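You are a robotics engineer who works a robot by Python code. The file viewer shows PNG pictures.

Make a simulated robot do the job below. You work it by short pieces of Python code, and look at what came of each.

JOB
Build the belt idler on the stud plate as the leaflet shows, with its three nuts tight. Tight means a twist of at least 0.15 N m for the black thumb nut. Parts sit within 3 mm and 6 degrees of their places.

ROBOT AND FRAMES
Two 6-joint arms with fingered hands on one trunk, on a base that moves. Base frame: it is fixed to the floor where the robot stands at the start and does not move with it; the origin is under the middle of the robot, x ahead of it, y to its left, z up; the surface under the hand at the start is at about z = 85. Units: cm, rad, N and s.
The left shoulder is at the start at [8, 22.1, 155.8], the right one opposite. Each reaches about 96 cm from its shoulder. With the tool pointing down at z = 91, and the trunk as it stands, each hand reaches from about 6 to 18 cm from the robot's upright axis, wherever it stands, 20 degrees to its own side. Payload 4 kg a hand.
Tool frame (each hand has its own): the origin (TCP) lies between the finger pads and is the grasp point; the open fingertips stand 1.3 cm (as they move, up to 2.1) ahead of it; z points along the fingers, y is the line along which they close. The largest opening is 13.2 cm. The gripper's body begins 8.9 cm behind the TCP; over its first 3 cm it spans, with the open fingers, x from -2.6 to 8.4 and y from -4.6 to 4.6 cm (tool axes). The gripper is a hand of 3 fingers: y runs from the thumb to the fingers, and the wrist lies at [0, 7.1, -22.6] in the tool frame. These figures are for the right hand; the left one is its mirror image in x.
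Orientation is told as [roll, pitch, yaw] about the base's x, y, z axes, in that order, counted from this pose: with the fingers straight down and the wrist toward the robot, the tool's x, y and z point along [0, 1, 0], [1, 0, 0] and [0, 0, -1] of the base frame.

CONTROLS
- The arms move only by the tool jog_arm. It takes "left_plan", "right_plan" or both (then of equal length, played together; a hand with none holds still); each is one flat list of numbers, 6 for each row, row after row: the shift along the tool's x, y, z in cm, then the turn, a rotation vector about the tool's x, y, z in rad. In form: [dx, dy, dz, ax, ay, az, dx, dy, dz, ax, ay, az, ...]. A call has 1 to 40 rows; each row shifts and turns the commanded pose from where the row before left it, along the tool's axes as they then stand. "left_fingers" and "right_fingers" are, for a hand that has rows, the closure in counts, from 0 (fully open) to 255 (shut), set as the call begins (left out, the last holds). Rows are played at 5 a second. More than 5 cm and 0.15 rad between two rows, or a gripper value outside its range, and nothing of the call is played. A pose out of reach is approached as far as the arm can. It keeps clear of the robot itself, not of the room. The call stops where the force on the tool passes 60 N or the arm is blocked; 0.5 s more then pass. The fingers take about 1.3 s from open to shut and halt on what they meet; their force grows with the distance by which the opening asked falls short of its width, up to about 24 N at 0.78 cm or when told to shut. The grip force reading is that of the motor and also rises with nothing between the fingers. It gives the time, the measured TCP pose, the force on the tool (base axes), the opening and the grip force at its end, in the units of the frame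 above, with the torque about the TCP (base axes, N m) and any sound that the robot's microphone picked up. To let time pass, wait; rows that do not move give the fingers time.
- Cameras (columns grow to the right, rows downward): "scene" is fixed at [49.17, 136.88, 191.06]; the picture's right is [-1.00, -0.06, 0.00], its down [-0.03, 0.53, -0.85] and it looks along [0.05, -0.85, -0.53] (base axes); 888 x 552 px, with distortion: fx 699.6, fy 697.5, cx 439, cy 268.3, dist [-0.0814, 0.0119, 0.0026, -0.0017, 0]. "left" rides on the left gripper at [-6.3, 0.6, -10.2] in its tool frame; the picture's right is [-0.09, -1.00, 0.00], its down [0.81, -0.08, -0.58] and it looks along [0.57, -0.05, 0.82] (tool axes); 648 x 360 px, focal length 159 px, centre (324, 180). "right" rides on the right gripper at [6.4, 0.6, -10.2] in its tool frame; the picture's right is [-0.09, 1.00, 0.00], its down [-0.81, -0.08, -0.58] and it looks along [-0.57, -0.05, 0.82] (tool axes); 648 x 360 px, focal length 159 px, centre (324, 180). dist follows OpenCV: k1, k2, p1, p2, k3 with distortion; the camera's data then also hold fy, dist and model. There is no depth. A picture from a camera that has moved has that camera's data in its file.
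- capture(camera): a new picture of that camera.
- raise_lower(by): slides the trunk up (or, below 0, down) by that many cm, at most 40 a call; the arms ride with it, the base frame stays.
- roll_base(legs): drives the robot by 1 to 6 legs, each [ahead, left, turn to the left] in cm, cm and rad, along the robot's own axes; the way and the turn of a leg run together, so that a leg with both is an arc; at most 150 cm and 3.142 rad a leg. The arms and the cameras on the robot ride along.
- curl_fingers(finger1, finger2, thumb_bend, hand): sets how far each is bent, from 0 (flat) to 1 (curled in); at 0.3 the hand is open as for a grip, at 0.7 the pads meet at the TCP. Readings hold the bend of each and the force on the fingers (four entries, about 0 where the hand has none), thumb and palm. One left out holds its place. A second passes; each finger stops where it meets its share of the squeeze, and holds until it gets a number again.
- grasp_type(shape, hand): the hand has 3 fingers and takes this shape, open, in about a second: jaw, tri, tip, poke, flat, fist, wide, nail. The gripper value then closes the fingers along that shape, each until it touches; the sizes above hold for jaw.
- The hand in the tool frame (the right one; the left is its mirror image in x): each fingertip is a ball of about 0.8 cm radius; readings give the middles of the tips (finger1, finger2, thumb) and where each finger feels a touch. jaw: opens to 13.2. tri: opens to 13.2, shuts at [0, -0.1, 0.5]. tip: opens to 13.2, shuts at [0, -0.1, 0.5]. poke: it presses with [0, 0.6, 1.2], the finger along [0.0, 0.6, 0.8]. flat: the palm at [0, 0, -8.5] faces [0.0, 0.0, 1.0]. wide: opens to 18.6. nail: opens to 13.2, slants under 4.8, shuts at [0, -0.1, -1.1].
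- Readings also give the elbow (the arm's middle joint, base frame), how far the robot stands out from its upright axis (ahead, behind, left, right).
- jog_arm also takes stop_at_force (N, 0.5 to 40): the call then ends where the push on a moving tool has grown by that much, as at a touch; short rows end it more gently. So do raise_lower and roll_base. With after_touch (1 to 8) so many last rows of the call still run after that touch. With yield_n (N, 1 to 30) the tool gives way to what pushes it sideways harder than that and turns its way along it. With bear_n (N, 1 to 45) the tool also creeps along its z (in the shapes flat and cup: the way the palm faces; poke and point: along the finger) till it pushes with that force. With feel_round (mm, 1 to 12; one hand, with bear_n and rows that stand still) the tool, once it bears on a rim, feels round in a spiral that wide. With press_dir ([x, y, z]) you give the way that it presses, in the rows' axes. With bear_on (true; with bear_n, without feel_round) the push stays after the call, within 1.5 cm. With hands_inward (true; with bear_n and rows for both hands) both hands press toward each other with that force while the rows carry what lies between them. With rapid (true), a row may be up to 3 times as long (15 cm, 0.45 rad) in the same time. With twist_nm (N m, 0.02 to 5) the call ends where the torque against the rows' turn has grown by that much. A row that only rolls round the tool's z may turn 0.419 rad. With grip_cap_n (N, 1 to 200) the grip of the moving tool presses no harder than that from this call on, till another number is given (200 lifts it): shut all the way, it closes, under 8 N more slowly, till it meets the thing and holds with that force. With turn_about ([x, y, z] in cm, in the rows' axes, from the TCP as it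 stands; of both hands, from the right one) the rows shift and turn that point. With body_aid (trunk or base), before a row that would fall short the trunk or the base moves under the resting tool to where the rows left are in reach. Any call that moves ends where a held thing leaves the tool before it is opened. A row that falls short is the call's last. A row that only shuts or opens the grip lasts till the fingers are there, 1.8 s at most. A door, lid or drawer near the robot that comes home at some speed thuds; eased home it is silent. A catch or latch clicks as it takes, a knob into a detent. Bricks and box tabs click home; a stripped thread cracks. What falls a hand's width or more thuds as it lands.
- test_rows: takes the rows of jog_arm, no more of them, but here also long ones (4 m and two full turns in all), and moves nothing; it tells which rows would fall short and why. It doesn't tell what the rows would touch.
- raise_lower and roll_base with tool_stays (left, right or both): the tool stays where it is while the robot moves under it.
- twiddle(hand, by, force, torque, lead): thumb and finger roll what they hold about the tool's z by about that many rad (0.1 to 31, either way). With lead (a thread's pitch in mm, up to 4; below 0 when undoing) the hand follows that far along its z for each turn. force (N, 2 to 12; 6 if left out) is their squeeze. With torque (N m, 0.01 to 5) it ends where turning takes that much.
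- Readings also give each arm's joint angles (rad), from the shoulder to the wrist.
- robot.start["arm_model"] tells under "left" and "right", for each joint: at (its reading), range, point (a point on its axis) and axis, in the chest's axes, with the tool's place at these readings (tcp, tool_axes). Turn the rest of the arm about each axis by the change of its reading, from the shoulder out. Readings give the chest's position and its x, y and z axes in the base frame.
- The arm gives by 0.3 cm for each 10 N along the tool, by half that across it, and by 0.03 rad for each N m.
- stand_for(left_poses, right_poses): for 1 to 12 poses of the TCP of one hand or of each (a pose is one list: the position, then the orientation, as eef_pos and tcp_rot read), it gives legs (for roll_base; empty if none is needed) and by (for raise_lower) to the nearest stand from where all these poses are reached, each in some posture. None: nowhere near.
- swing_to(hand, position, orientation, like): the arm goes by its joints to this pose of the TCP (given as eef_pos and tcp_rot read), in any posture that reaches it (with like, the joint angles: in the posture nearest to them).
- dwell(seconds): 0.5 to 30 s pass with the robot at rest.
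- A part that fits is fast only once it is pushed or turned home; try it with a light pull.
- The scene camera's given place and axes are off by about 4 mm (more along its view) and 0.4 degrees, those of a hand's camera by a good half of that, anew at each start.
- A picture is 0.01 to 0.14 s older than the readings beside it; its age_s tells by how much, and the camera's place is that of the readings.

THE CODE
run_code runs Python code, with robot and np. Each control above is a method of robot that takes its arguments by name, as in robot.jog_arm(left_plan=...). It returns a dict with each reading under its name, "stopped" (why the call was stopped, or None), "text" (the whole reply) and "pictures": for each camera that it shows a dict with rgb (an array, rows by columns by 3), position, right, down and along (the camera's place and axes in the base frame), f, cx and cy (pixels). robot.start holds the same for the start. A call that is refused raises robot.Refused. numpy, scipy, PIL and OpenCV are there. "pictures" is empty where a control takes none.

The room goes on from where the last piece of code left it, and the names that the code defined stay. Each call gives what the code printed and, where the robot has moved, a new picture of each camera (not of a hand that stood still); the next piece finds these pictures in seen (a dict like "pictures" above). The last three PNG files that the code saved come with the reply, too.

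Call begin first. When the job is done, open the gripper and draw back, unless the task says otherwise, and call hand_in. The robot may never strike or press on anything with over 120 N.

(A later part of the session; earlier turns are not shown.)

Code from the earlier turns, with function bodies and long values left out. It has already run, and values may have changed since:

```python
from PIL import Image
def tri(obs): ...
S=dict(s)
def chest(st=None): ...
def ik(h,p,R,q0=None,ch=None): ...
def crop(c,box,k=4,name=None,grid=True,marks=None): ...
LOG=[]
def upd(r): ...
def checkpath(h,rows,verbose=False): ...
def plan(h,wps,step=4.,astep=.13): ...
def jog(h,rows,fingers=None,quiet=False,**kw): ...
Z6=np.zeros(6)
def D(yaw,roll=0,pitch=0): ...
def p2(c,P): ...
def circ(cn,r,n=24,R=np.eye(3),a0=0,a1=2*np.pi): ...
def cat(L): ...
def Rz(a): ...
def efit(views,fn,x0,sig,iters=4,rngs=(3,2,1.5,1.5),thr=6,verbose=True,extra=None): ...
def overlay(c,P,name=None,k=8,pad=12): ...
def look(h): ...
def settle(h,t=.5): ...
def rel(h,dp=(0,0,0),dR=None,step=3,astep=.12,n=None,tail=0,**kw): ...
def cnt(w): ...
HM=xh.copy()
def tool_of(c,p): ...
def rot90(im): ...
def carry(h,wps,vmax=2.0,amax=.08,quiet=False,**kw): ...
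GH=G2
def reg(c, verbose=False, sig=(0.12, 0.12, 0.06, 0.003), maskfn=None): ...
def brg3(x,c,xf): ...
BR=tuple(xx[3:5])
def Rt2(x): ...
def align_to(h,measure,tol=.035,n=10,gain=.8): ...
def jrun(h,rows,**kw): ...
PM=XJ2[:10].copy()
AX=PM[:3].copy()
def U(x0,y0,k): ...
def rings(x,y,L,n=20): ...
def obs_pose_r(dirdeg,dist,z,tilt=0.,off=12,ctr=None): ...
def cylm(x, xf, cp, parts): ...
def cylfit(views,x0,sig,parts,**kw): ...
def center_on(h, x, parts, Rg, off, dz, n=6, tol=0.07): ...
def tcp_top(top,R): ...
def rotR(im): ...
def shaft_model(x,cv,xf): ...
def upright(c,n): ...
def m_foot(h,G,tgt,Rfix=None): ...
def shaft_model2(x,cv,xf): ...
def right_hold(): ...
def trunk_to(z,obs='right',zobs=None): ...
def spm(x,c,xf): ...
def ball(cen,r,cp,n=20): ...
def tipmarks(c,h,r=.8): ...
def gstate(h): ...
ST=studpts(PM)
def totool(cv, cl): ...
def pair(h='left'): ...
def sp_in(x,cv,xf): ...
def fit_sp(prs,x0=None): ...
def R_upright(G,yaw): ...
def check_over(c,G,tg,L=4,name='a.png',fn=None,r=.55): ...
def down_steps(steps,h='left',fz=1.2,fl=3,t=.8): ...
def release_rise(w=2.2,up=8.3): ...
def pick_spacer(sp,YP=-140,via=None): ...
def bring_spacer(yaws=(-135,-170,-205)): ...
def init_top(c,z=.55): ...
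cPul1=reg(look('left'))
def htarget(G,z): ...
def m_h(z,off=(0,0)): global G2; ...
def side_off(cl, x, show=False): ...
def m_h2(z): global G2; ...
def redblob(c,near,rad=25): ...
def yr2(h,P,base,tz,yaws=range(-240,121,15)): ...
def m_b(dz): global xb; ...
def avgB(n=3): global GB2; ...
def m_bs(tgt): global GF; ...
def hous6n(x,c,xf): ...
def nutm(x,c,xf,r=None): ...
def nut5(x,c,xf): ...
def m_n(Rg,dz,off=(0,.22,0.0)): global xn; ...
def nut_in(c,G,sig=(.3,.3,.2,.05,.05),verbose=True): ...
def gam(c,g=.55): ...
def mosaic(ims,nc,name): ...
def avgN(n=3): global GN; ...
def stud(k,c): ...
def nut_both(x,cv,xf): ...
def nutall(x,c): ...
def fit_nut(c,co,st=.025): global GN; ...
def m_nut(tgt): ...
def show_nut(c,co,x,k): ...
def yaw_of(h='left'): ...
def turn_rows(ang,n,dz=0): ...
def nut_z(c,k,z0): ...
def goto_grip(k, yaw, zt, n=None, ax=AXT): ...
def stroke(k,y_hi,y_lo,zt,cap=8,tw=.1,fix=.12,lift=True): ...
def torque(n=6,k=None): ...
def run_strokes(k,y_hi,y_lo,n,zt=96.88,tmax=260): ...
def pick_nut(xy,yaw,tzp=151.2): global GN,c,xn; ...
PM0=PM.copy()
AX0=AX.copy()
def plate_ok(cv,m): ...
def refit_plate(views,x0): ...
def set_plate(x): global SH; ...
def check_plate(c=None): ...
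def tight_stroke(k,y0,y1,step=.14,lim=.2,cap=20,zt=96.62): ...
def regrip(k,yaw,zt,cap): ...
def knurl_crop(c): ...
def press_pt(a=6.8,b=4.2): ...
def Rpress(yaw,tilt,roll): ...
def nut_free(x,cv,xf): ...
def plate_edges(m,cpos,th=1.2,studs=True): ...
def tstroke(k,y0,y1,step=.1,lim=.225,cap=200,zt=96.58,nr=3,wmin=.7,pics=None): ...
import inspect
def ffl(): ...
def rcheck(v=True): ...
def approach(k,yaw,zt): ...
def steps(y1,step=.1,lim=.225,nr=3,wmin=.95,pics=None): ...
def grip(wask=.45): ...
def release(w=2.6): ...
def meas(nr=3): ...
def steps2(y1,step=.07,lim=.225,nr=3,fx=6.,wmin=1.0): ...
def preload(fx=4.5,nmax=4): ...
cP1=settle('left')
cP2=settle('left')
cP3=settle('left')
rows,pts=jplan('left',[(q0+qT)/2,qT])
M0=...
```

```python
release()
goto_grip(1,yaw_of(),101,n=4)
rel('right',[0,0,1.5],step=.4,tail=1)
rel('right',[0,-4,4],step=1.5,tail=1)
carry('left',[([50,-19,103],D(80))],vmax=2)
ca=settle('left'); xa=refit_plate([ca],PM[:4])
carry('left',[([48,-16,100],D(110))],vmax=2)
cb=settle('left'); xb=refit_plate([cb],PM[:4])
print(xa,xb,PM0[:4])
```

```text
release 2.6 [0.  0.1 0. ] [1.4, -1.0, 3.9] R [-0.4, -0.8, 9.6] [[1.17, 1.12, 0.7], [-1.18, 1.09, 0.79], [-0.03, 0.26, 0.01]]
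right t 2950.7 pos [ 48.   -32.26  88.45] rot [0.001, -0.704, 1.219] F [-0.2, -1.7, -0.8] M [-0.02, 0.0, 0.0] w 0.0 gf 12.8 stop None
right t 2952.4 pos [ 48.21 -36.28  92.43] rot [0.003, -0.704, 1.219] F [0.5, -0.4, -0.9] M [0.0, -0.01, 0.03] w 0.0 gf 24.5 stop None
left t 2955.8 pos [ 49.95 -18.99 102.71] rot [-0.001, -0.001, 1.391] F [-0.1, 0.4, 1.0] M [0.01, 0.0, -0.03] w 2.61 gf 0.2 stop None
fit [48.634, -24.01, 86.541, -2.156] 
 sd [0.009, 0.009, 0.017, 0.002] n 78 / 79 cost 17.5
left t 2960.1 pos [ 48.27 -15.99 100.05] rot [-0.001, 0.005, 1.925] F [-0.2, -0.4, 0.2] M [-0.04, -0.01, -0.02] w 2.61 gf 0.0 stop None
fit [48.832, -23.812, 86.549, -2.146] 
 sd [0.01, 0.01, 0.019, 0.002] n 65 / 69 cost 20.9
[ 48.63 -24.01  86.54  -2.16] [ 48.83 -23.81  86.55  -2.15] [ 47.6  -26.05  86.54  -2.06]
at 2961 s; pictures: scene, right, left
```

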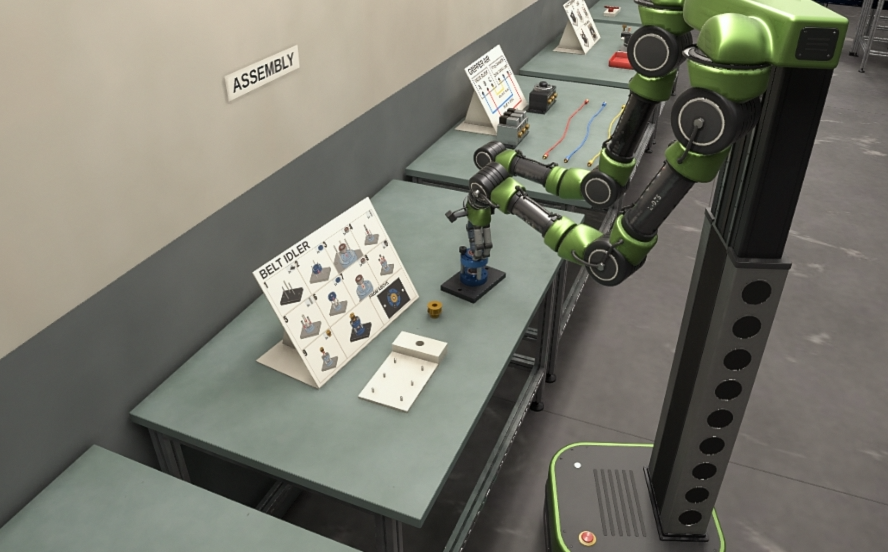

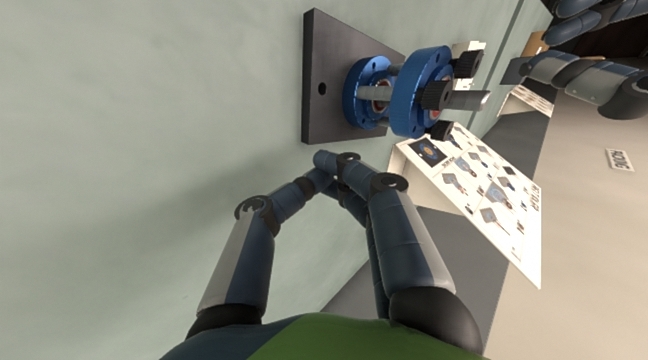

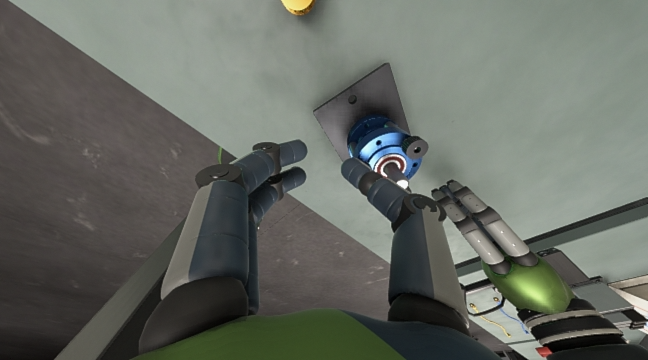

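```python
set_plate((xa+xb)/2)
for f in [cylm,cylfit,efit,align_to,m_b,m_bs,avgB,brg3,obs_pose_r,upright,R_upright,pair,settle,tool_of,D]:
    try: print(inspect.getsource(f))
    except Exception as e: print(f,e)
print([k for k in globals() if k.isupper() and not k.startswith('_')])
```

```text
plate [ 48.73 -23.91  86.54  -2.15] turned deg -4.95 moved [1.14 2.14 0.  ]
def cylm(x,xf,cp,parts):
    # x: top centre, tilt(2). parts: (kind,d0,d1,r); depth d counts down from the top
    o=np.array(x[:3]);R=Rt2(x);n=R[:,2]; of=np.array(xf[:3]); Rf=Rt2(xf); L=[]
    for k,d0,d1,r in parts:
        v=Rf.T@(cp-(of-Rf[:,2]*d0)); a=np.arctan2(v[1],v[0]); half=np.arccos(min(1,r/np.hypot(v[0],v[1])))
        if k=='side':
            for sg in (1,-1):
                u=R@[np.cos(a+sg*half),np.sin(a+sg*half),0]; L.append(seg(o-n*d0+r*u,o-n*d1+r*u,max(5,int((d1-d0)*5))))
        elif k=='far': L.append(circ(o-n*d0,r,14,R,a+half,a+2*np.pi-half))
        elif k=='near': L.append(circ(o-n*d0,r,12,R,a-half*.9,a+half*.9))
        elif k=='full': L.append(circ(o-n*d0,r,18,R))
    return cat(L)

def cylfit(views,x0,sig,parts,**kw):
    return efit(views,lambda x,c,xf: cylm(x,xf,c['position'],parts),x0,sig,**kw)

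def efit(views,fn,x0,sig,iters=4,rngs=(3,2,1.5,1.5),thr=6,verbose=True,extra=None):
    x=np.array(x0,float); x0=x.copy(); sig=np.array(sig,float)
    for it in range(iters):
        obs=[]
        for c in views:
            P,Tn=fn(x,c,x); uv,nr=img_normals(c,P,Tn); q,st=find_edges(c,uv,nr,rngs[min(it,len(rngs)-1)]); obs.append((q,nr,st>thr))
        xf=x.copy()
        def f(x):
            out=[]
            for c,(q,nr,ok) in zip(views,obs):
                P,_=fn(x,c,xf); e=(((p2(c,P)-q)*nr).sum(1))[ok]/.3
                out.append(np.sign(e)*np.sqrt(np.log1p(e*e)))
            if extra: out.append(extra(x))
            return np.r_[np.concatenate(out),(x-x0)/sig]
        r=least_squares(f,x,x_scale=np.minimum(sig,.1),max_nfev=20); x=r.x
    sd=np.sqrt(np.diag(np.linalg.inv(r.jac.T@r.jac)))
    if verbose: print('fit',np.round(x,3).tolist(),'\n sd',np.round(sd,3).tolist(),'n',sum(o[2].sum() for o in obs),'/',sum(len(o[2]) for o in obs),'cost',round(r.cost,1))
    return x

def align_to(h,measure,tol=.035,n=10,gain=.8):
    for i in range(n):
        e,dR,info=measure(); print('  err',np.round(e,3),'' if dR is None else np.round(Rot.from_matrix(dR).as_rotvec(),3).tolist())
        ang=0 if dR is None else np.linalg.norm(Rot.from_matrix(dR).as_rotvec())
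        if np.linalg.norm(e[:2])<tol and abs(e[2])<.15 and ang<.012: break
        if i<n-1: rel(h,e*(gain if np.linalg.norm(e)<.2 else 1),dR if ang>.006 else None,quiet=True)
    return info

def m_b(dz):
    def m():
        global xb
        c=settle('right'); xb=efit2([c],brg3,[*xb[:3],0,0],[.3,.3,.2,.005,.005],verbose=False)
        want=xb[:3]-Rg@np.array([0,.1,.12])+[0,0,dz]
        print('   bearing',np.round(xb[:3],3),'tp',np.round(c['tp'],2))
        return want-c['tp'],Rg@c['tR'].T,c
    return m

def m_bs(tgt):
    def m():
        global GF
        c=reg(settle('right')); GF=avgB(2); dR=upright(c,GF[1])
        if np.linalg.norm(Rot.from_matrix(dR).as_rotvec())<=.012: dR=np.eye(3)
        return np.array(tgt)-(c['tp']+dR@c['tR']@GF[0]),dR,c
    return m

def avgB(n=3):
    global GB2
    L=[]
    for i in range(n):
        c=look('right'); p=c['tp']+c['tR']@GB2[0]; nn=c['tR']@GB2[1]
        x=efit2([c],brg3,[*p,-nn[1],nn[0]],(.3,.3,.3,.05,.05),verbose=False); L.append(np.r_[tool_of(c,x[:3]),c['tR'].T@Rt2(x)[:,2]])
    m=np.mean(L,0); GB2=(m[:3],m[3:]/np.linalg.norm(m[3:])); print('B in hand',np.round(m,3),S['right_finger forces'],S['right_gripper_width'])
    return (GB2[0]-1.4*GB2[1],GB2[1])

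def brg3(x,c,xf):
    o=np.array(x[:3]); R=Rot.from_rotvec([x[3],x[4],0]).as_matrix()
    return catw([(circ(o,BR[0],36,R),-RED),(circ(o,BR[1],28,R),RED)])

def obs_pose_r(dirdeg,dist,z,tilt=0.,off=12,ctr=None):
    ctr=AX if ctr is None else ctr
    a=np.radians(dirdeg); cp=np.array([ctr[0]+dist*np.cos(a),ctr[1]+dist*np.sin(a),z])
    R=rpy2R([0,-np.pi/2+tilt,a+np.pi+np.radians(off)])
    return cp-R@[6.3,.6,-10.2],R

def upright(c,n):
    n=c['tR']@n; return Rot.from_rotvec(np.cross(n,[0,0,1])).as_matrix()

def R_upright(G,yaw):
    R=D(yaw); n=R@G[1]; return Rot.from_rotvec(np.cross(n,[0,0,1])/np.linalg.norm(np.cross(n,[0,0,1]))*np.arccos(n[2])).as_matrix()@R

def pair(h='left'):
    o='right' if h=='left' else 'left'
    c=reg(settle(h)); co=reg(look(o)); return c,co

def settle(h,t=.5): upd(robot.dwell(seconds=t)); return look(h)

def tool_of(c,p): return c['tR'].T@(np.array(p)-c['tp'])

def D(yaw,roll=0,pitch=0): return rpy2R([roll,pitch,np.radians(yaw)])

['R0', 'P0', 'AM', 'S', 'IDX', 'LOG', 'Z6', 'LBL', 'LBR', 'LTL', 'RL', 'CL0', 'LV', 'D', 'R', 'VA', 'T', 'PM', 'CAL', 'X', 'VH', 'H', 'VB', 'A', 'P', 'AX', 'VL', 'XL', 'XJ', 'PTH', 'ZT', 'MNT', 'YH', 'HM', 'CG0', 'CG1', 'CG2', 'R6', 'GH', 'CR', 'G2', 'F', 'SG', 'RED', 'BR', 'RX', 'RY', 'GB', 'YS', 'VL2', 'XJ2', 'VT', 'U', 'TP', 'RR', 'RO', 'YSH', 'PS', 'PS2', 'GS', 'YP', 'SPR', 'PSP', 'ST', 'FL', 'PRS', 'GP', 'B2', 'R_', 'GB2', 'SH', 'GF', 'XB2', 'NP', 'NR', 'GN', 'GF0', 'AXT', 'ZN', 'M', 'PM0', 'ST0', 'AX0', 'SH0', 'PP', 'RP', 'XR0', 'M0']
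at 2961 s; pictures: none, as the robot has not moved
```

```python
print('HM',HM,'BR',BR,'GH',GH)
VP=[cP1,cP2,cP3]
P0p=tri([(cP3,349,118.3),(cP1,366.5,29)]) if False else None
ims=[]
for c in [cP1,cP2,cP3,cPul1]:
    uv=p2(c,np.array([[58,-6,86.5]]))[0]; ims.append(crop(c,(uv[0]-35,uv[1]-35,uv[0]+35,uv[1]+35),9))
mosaic(ims,2,'a.png')
sc=robot.capture(camera='scene')['pictures']['scene']
a=Image.fromarray(sc['rgb']).crop((415,290,455,330)).resize((640,640),Image.BICUBIC)
b=Image.fromarray(sc['rgb']).crop((300,270,420,380)).resize((840,770),Image.BICUBIC)
mosaic([a,b],2,'b.png')
```

```text
HM [ 50.83 -55.87  84.87  -3.08   3.74   1.85   3.11   0.27   2.5    2.42   1.76] BR (np.float64(1.470377014930121), np.float64(1.0431598034479619)) GH (array([-0.05,  0.07,  1.49]), array([[ 0.86,  0.5 , -0.01],
       [ 0.5 , -0.86,  0.01],
       [-0.  , -0.01, -1.  ]]))
at 2963 s; pictures: a.png, b.png
```

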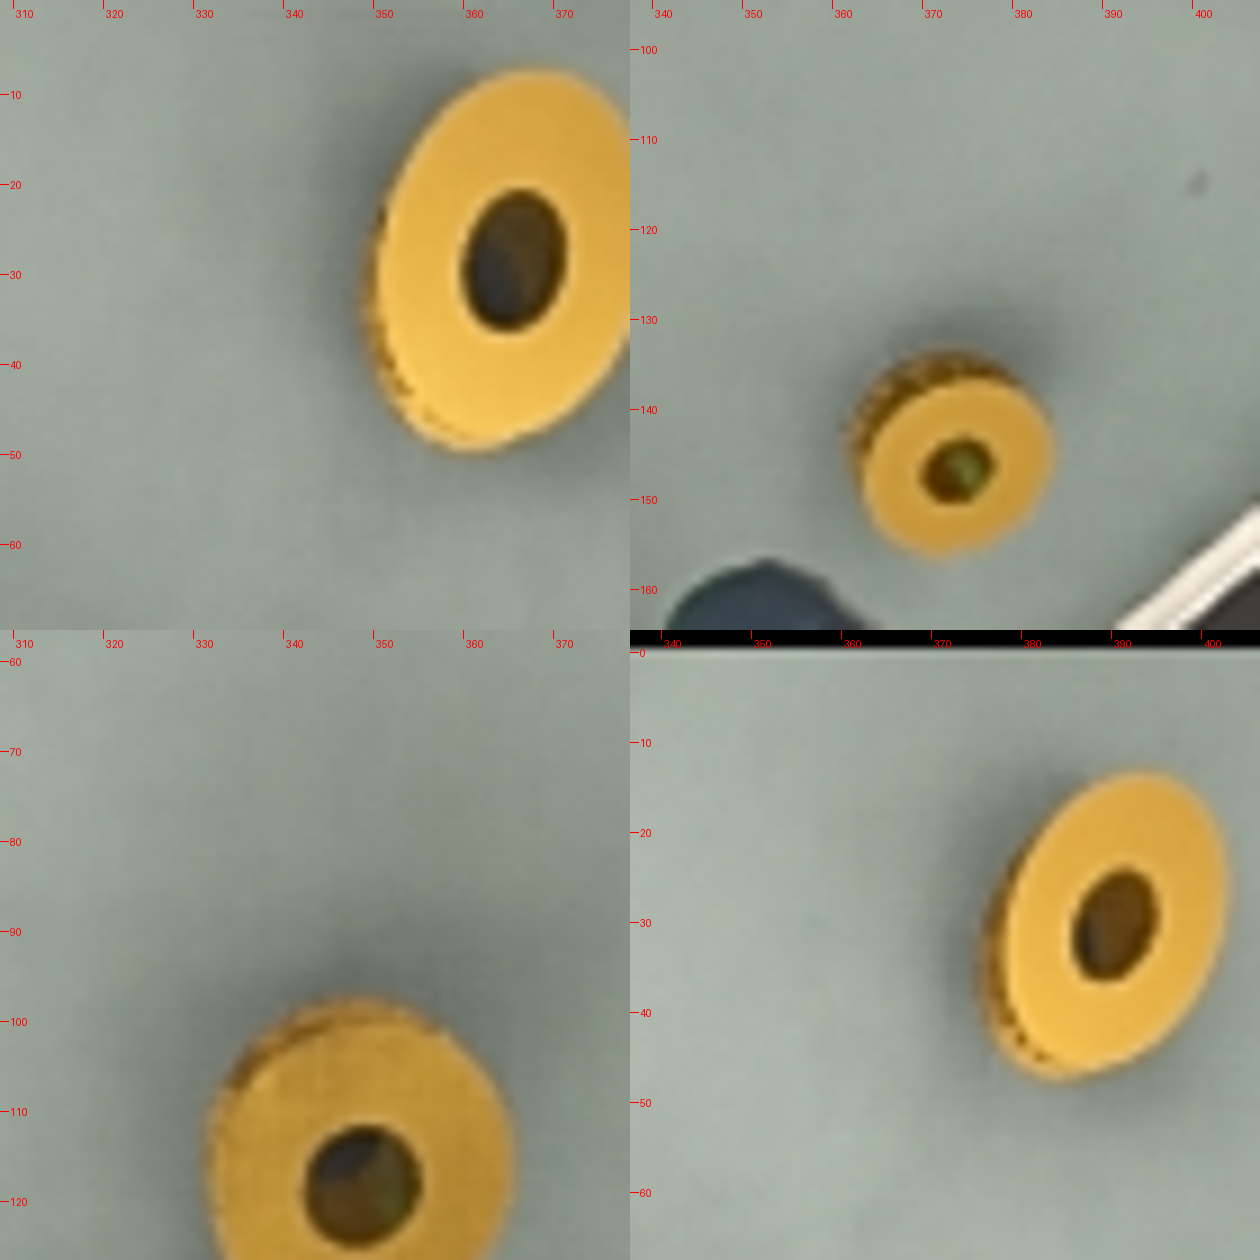

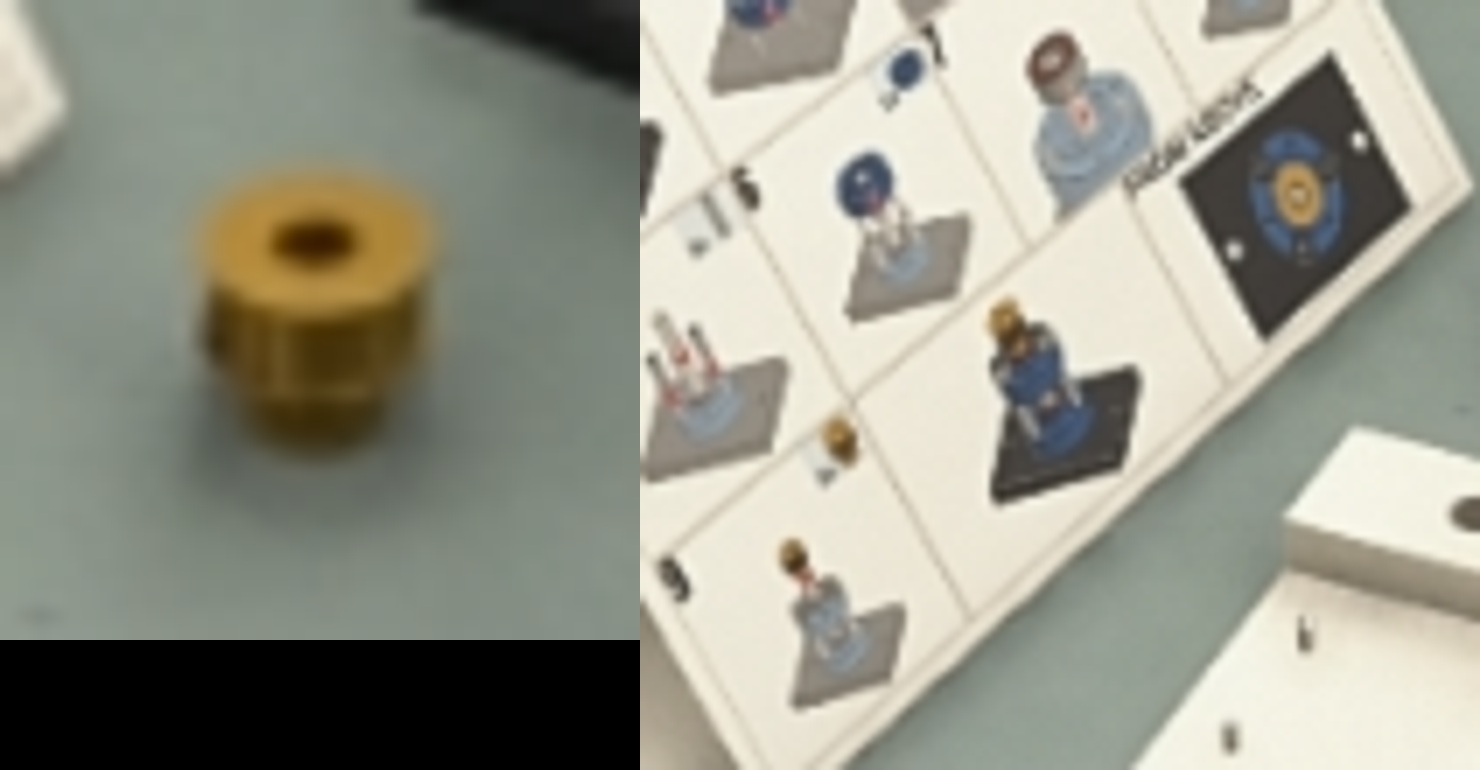

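```python
p,res=tri([(cP1,365.7,28.5),(cP2,374,146.7),(cP3,348.8,118.3)]); print(p,res)
def pul(x,c,xf):
    o=np.array(x[:3]); return cat([circ(o,x[3],30),circ(o,x[4],20)])
xs=[]
x=efit([cP1,cP2,cP3],pul,[*p,2.05,.77],[.3,.3,.3,.2,.1]); XP=x
ims=[]
for c in [cP1,cP2,cP3]:
    ims.append(overlay(c,pul(x,c,x)[0],k=9))
mosaic(ims,3,'a.png')
crop(cP2,(440,0,648,200),6,'b.png',grid=False)
```

```text
[58.69 -8.44 88.14] [0.0631678948358288, 0.012657334212501238, 0.07241740835431382]
fit [58.61, -8.442, 88.249, 1.902, 0.725] 
 sd [0.013, 0.013, 0.05, 0.007, 0.007] n 148 / 150 cost 53.7
at 2963 s; pictures: a.png, b.png
```

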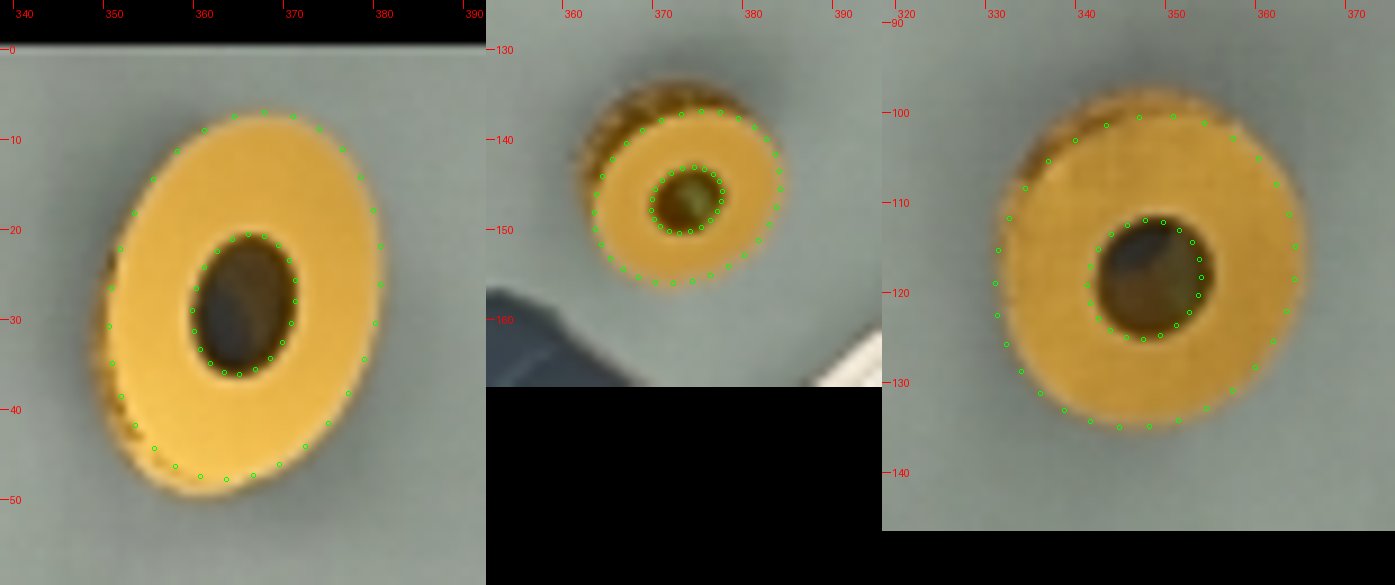

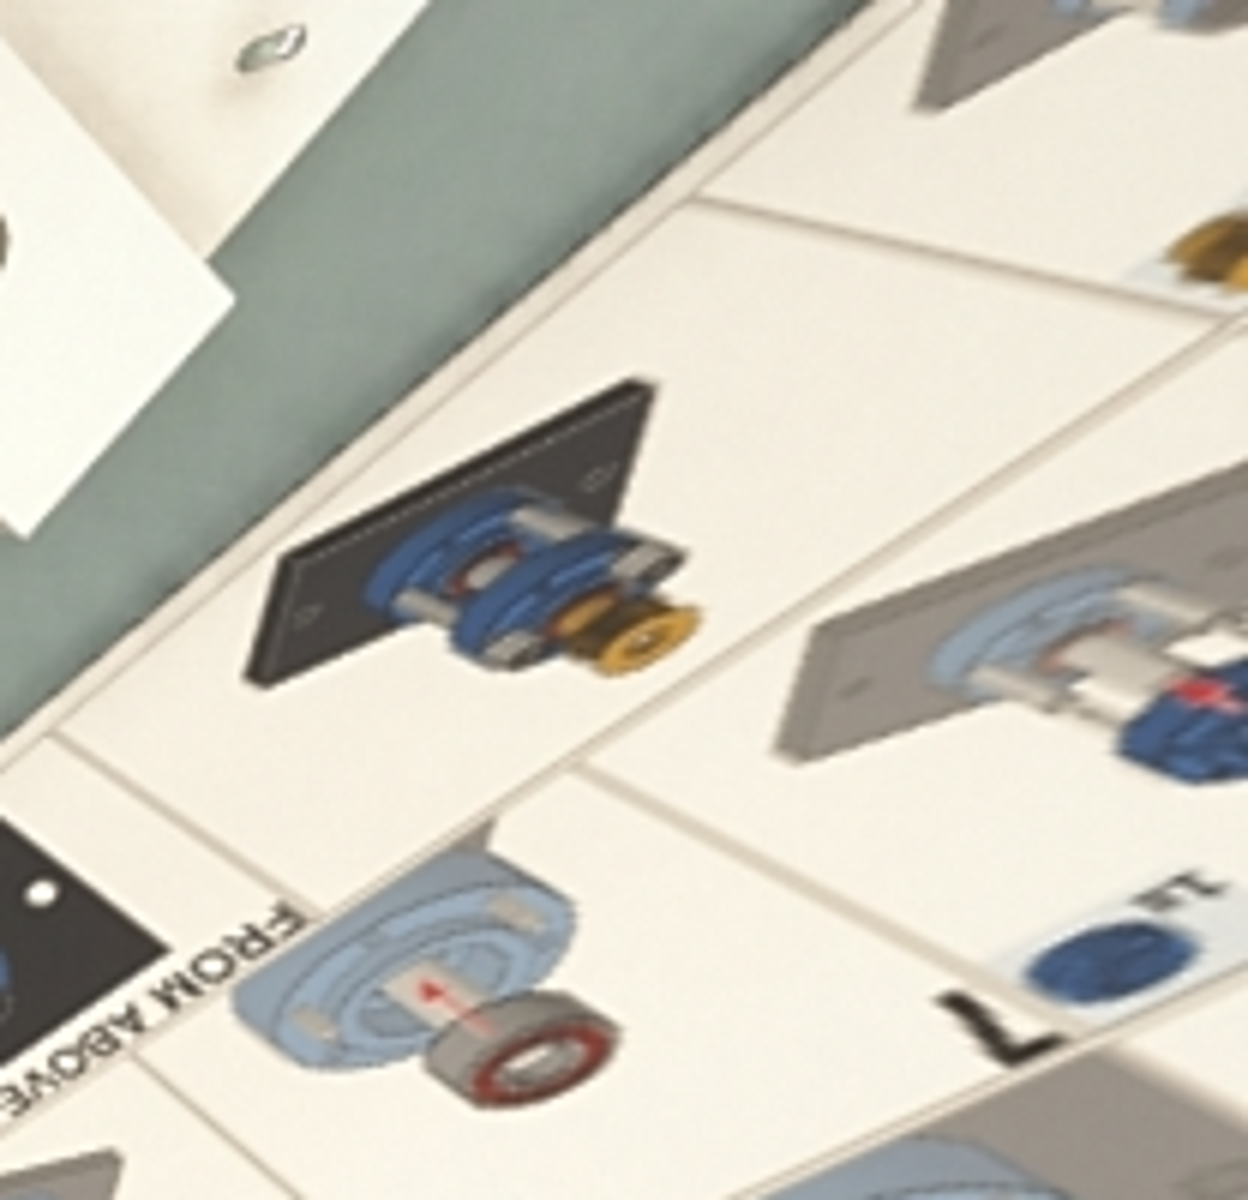

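```python
print(S['right_joint angles'],chest()[0])
for dd,dist,z in ((243,22,100),(230,22,100),(215,22,100),(260,22,100),(270,22,100),(243,18,99)):
    p,R=obs_pose_r(dd,dist,z,ctr=AX0)
    q,e,m=ik('right',p,R); print(dd,p.round(1),q.round(2),round(e,2),round(m,2))
```

```text
[0.55, 0.136, 0.0, 1.531, 0.003, -1.665, -1.772] [  0.25  -0.23 151.35]
243 [ 46.3 -37.4  99.4] [ 0.84  0.36  0.    0.99  0.72 -1.85 -2.13] 0.0 0.16
230 [ 43.8 -36.9  99.4] [ 0.93  0.15  0.    1.28  0.79 -1.81 -1.97] 0.0 0.19
215 [ 41.1 -35.5  99.4] [ 1.02 -0.07  0.    1.54  0.84 -1.71 -1.83] 0.0 0.29
260 [ 49.7 -37.3  99.4] [ 0.72  0.8   0.    0.21  0.59 -1.67 -2.47] 0.27 0.18
270 [ 51.6 -36.8  99.4] [ 0.65  0.84  0.    0.21  0.53 -1.67 -2.51] 2.36 0.18
243 [ 48.2 -33.9  98.4] [ 0.77  0.33  0.    1.01  0.75 -1.78 -2.08] 0.0 0.22
at 2963 s; pictures: none, as the robot has not moved
```

```python
p,R=obs_pose_r(226,27,100.5,ctr=AX0); print(p, ik('right',p,R))
carry('right',[([46,-41,97],None)],vmax=2.5)
carry('right',[(p,R)],vmax=2.5)
jog('right',[Z6]*6,fingers=cnt(9),quiet=True)
jog('left',[Z6]*6,fingers=cnt(10.2),quiet=True)
carry('left',[([48.5,-19,103],D(90))],vmax=2)
carry('left',[(np.r_[AX[:2],101],D(80))],vmax=2)
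c=reg(settle('left')); print(c['regd'],tool_of(c,np.r_[AX[:2],94.4]),S['left_fingertips'])
print(checkpath('left',plan('left',[(np.r_[AX[:2],93.9],D(80)),(np.r_[AX0[:2],93.9],D(85))],1)))
```

```text
[ 39.59 -40.16  99.9 ] (array([ 1.08,  0.13,  0.  ,  1.33,  0.77, -1.88, -2.01]), np.float64(3.6815123806293667e-14), np.float64(0.12711111600317881))
right t 2966.7 pos [ 45.93 -40.88  96.88] rot [0.003, -0.704, 1.219] F [0.4, -0.5, -0.6] M [-0.01, -0.02, 0.04] w 0.0 gf 23.9 stop None
right t 2970.9 pos [ 39.56 -40.16  99.9 ] rot [-0.163, -1.565, 1.18] F [-0.5, -0.8, 0.3] M [0.01, 0.01, 0.0] w 0.0 gf 23.9 stop None
left t 2977.2 pos [ 48.48 -19.09 103.08] rot [-0.001, -0.003, 1.571] F [-0.1, -0.4, -0.4] M [-0.01, -0.01, 0.02] w 10.12 gf 0.2 stop None
left t 2978.8 pos [ 48.78 -23.85 101.08] rot [0.004, -0.002, 1.397] F [1.1, -0.6, -0.4] M [-0.01, 0.01, 0.03] w 10.12 gf 0.0 stop None
[ 0.09  0.02 -0.    0.  ] [-0.04 -0.03  6.75] [[-1.22, 5.87, 0.51], [1.19, 5.91, 0.5], [0.06, -6.03, 0.43]]
(np.float64(0.0), np.float64(0.67), array([-0.79,  0.57,  0.  ,  0.95,  0.59, -1.1 ,  2.12]))
at 2979 s; pictures: scene, right, left
```

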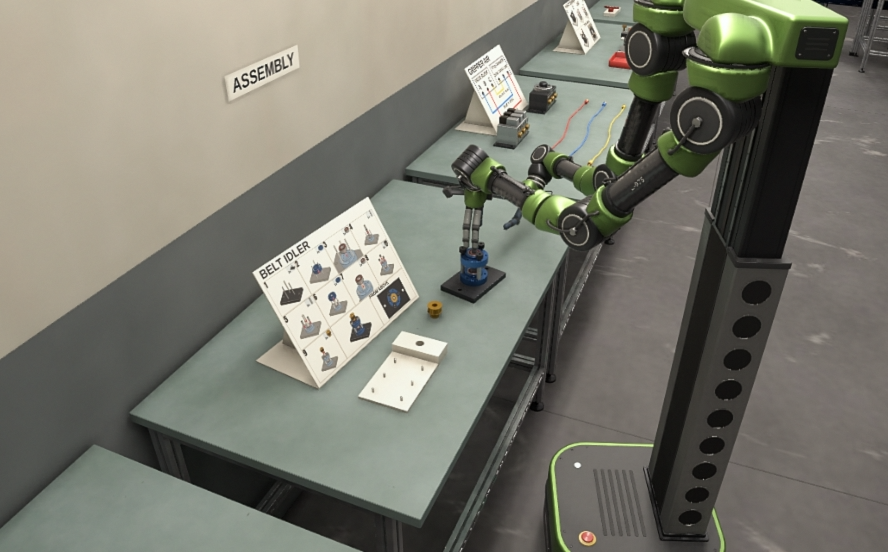

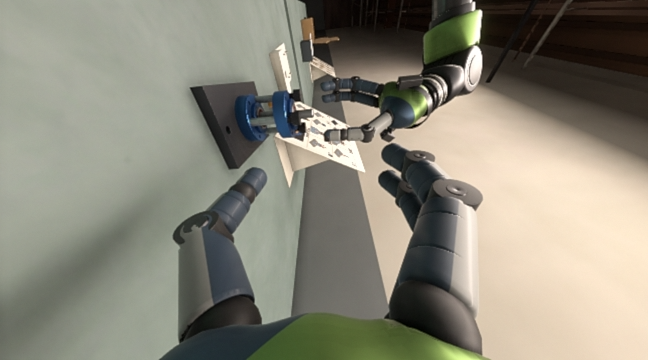

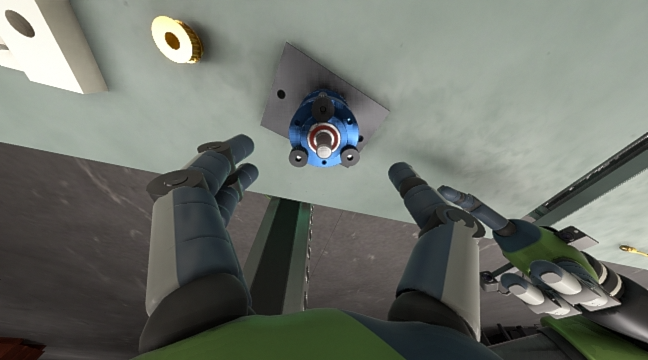

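```python
e=np.r_[AX[:2],93.95]-c['tp']
rel('left',e,step=1.0,stop_at_force=4,tail=1)
c=reg(settle('left')); print(tool_of(c,np.r_[AX[:2],93.95]),ffl())
jog('left',[Z6]*4,fingers=cnt(8.4),quiet=True); gstate('left')
co=look('right'); uv=p2(co,np.array([np.r_[AX[:2],94]]))[0]
rot90(crop(co,(uv[0]-60,uv[1]-60,uv[0]+60,uv[1]+60),7,grid=False)).save('a.png') if False else crop(co,(uv[0]-60,uv[1]-60,uv[0]+60,uv[1]+60),7,grid=False).rotate(90).save('a.png')
```

```text
left t 2982.7 pos [ 48.56 -23.92  93.68] rot [0.004, -0.002, 1.397] F [0.8, -0.4, 0.1] M [0.01, -0.04, 0.0] w 10.12 gf 0.0 stop None
[-0.09  0.04 -0.18] [0.1 0.  0. ]
   tips [[-1.22, 5.06, 0.52], [1.18, 5.08, 0.46], [0.0, -5.11, 0.34]] F [0.0, 0.1, 0.1, 0.0, 0.1, 0.1] gf 0.1 w 8.35 touch [[-0.87, 1.04, 0.39], [0.73, 0.93, 0.47], [0.03, -0.72, 0.24]]
at 2985 s; pictures: scene, left, a.png
```

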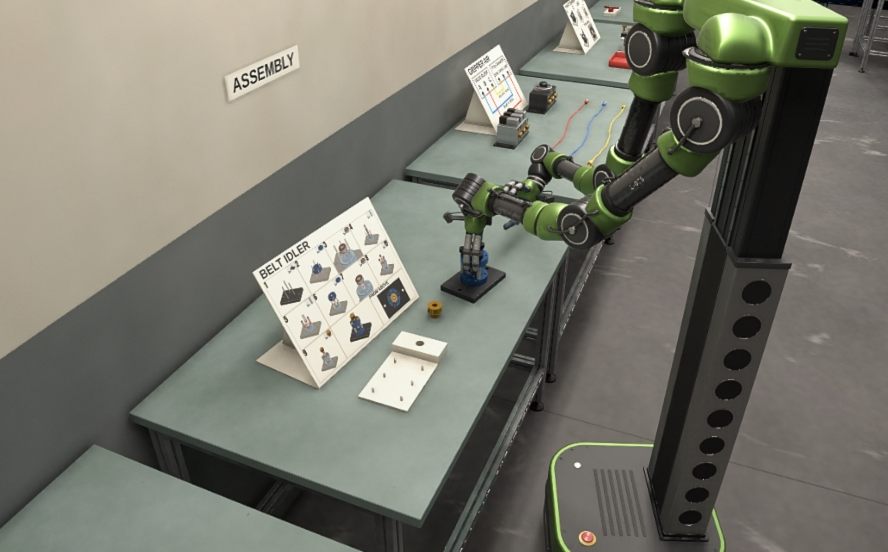

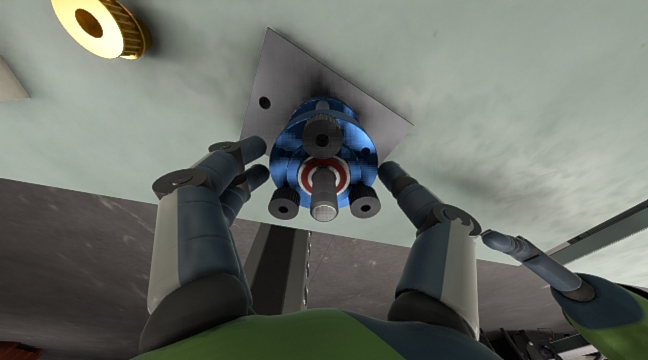

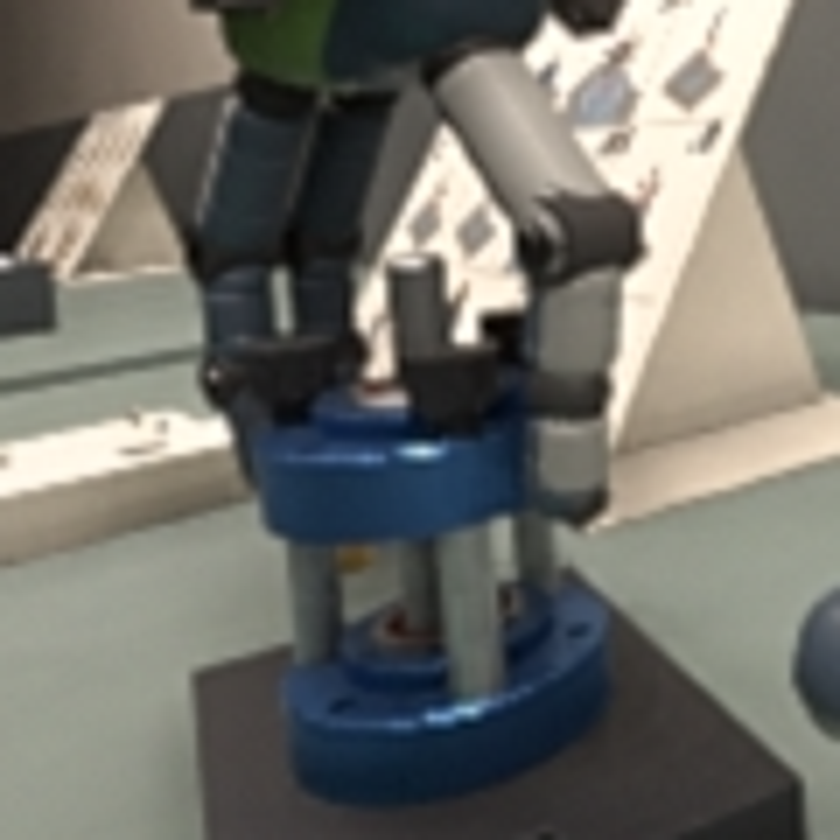

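```python
jog('left',[Z6]*6,fingers=255,grip_cap_n=16,quiet=True); gstate('left'); print(S['left_wrist_force'])
co=look('right'); xr0=refit_plate([co],PM[:4]); xl0=refit_plate([look('left')],PM[:4])
if min(ffl())>2:
    d=np.r_[PM0[:2]-PM[:2],0]; dth=PM0[3]-PM[3]
    for i in range(4):
        r=rel('left',d/4,Rz(dth/4),n=4,stop_at_force=14,tail=1); print(ffl(),S['left_mean force'])
        if r['stopped']: break
    xl1=refit_plate([settle('left')],np.r_[PM[:2]+d[:2]*(i+1)/4*.9,PM[2],PM[3]+dth*(i+1)/4*.8]); print(xl1-PM0[:4])
```

```text
tips [[-1.19, 4.15, 0.48], [1.22, 3.85, 0.47], [0.04, -3.96, 0.3]] F [4.2, 3.0, 0.1, 0.0, 11.7, 0.0] gf 15.2 w 6.27 touch [[-1.11, 3.77, 0.49], [1.02, 3.54, 0.55], [0.0, -3.63, 0.33]]
[-3.5, 0.8, 13.8]
fit [48.79, -24.302, 86.504, -2.18] 
 sd [0.017, 0.024, 0.019, 0.002] n 87 / 91 cost 37.4
fit [49.087, -24.065, 86.5, -2.199] 
 sd [0.007, 0.006, 0.014, 0.001] n 72 / 75 cost 27.7
left t 2988.4 pos [ 47.77 -23.87  94.12] rot [0.015, -0.005, 1.404] F [-13.4, 6.0, 5.6] M [0.16, 0.49, 0.51] w 4.02 gf 16.2 stop stopped in row 1 (left hand): the force on the tool changed by as much as was asked; the commanded pose now lies on the row's line, as far along as the tool got
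[0.2 0.  0. ] [-1.24, 0.12, 4.22]
fit [48.465, -24.081, 86.534, -2.134] 
 sd [0.029, 0.026, 0.02, 0.004] n 13 / 49 cost 5.4
[ 0.87  1.97 -0.   -0.07]
at 2989 s; pictures: scene, right, left
```

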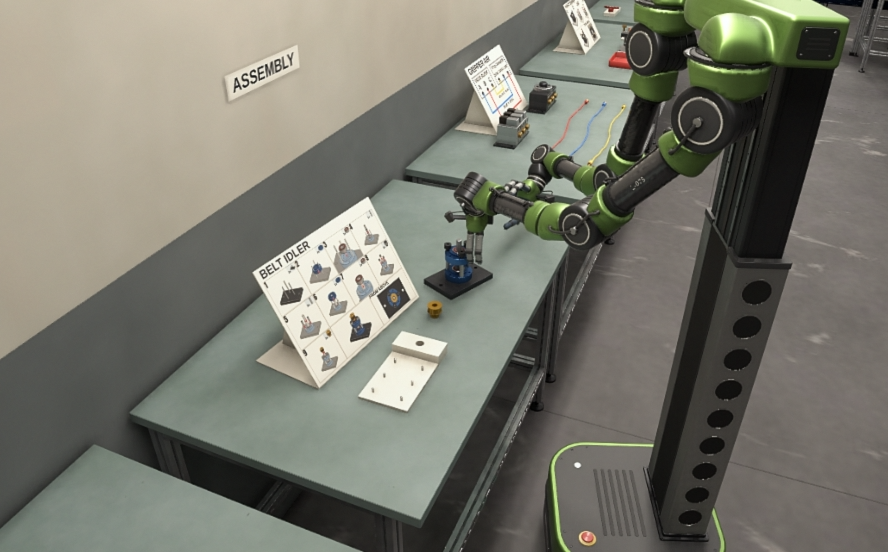

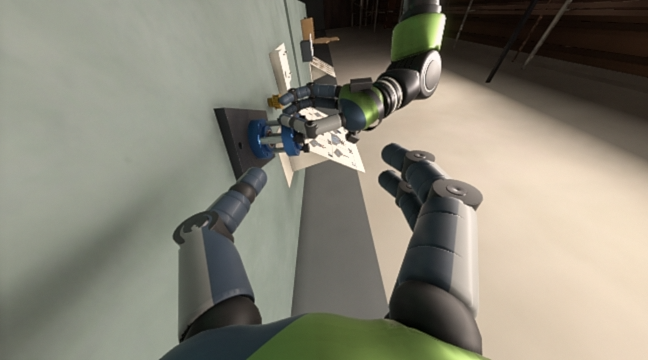

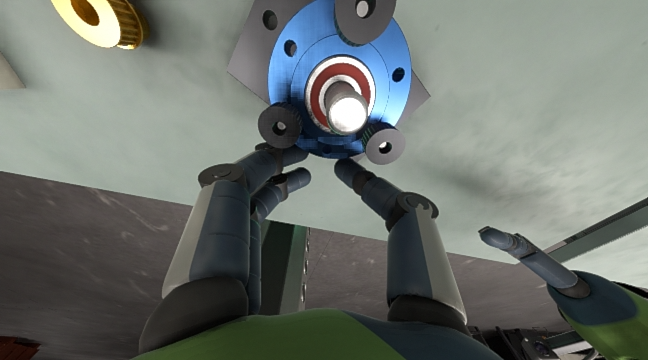

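```python
for t in LOG[-2:]: print(t[:1200]); print('---')
r=upd(robot.dwell(seconds=1)); print(r['text'][:900])
cl=look('left'); co=look('right')
crop(cl,(200,0,460,240),5,'a.png')
crop(co,(200,50,360,210),7,grid=False).rotate(90).save('b.png')
```

```text
time: 2986.9
left_eef_pos: [48.41, -23.97, 94.12]
left_tcp_rot: [0.004, 0.0, 1.399]
left_wrist_force: [-3.5, 0.8, 13.8]
left_mean force: [-1.24, 0.12, 4.22]
left_moment: [0.07, 0.05, 0.06]
left_gripper_width: 6.27
left_finger_force: 15.2
left_shape: jaw
left_bend: [0.5, 0.51, 0.5]
left_finger forces: [4.2, 3.0, 0.1, 0.0, 11.7, 0.0]
left_fingertips: [[-1.19, 4.15, 0.48], [1.22, 3.85, 0.47], [0.04, -3.96, 0.3]]
left_touch: [[-1.11, 3.77, 0.49], [1.02, 3.54, 0.55], [0.0, -3.63, 0.33]]
left_joint angles: [-0.75, 0.553, 0.0, 0.986, 0.621, -1.185, 2.018]
left_elbow: [24.91, 6.35, 121.41]
right_eef_pos: [39.52, -40.17, 99.91]
right_tcp_rot: [-0.067, -1.567, 1.085]
right_wrist_force: [0.6, -0.4, -0.2]
right_mean force: [-0.1, 0.24, -0.19]
right_moment: [0.01, 0.0, -0.02]
right_gripper_width: 9.08
right_finger_force: 0.0
right_shape: jaw
right_bend: [0.43, 0.43, 0.42]
right_finger forces: [0.0, 0.1, 0.1, 0.0, 0.0, 0.0]
right_fingertips: [[1.19, 5.28, 0.5], [-1.18, 5.26, 0.54], [0.03, -5.42, 0.37]]
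right_joint angles: [1.082, 0.124, 0.0, 1.339, 0.766, -1.89, -2.016]
right_elbow: [11.81, -29.69, 114.45]
left joints allow a turn about the tool's z of: [0.873, -0.698]
trunk travel left (down, u
---
time: 2988.4
left_eef_pos: [47.77, -23.87, 94.12]
left_tcp_rot: [0.015, -0.005, 1.404]
left_wrist_force: [-13.4, 6.0, 5.6]
left_moment: [0.16, 0.49, 0.51]
left_gripper_width: 4.02
left_finger_force: 16.2
left_shape: jaw
left_bend: [0.57, 0.62, 0.59]
left_finger forces: [0.2, 0.0, 0.1, 0.1, 0.0, 0.1]
left_fingertips: [[-1.19, 3.03, 0.46], [1.18, 2.25, 0.27], [0.03, -2.03, -0.01]]
left_joint angles: [-0.754, 0.545, 0.0, 0.998, 0.62, -1.196, 2.035]
left_elbow: [24.46, 6.72, 121.33]
right_eef_pos: [39.41, -40.16, 99.94]
right_tcp_rot: [-0.336, -1.568, 1.353]
right_wrist_force: [-0.1, -0.3, -0.4]
right_moment: [0.04, -0.01, -0.03]
right_gripper_width: 9.08
right_finger_force: 0.0
right_shape: jaw
right_bend: [0.43, 0.43, 0.42]
right_finger forces: [0.0, 0.0, 0.1, 0.1, 0.0, 0.0]
right_fingertips: [[1.19, 5.28, 0.5], [-1.18, 5.26, 0.54], [0.03, -5.42, 0.37]]
right_joint angles: [1.082, 0.126, 0.0, 1.339, 0.766, -1.89, -2.014]
right_elbow: [11.81, -29.69, 114.45]
left joints allow a turn about the tool's z of: [0.873, -0.698]
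trunk travel left (down, up): [-76.7, 7.3]
robot x, y, heading: [-0.07, -0.16, -0.002]
stands out: [57.1, 29.0, 32.0, 65.7]
chest position: [-0.1, -0.17, 151.41]
ches
---
time: 2992.3
left_eef_pos: [48.32, -23.98, 94.0]
left_tcp_rot: [0.01, 0.001, 1.409]
left_wrist_force: [-0.5, 0.0, -0.6]
left_mean force: [-1.71, 0.06, -1.57]
left_moment: [-0.01, 0.02, -0.02]
left_gripper_width: 0.0
left_finger_force: 15.9
left_shape: jaw
left_bend: [0.73, 0.74, 0.71]
left_finger forces: [0.0, 0.0, 0.0, 0.0, 0.0, 0.0]
left_fingertips: [[-1.26, 0.12, 0.28], [1.2, -0.26, 0.25], [-0.08, 0.23, 0.1]]
left_joint angles: [-0.752, 0.55, 0.0, 0.995, 0.62, -1.187, 2.032]
left_elbow: [24.42, 6.53, 121.25]
right_eef_pos: [39.49, -40.43, 99.99]
right_tcp_rot: [0.003, -1.568, 1.014]
right_wrist_force: [-0.7, 0.9, 0.1]
right_mean force: [-0.26, 0.12, 0.18]
right_moment: [0.01, 0.02, -0.02]
right_gripper_width: 9.08
right_finger_force: 0.1
right_shape: jaw
right_bend: [0.43, 0.43, 0.42]
right_finger forces: [0.0, 0.0, 0.0, 0.0, 0.0, 0.1]
right_fingertips: [[1.19, 5.28, 0.5], [-1.18, 5.2
at 2993 s; pictures: scene, right, left, a.png, b.png
```

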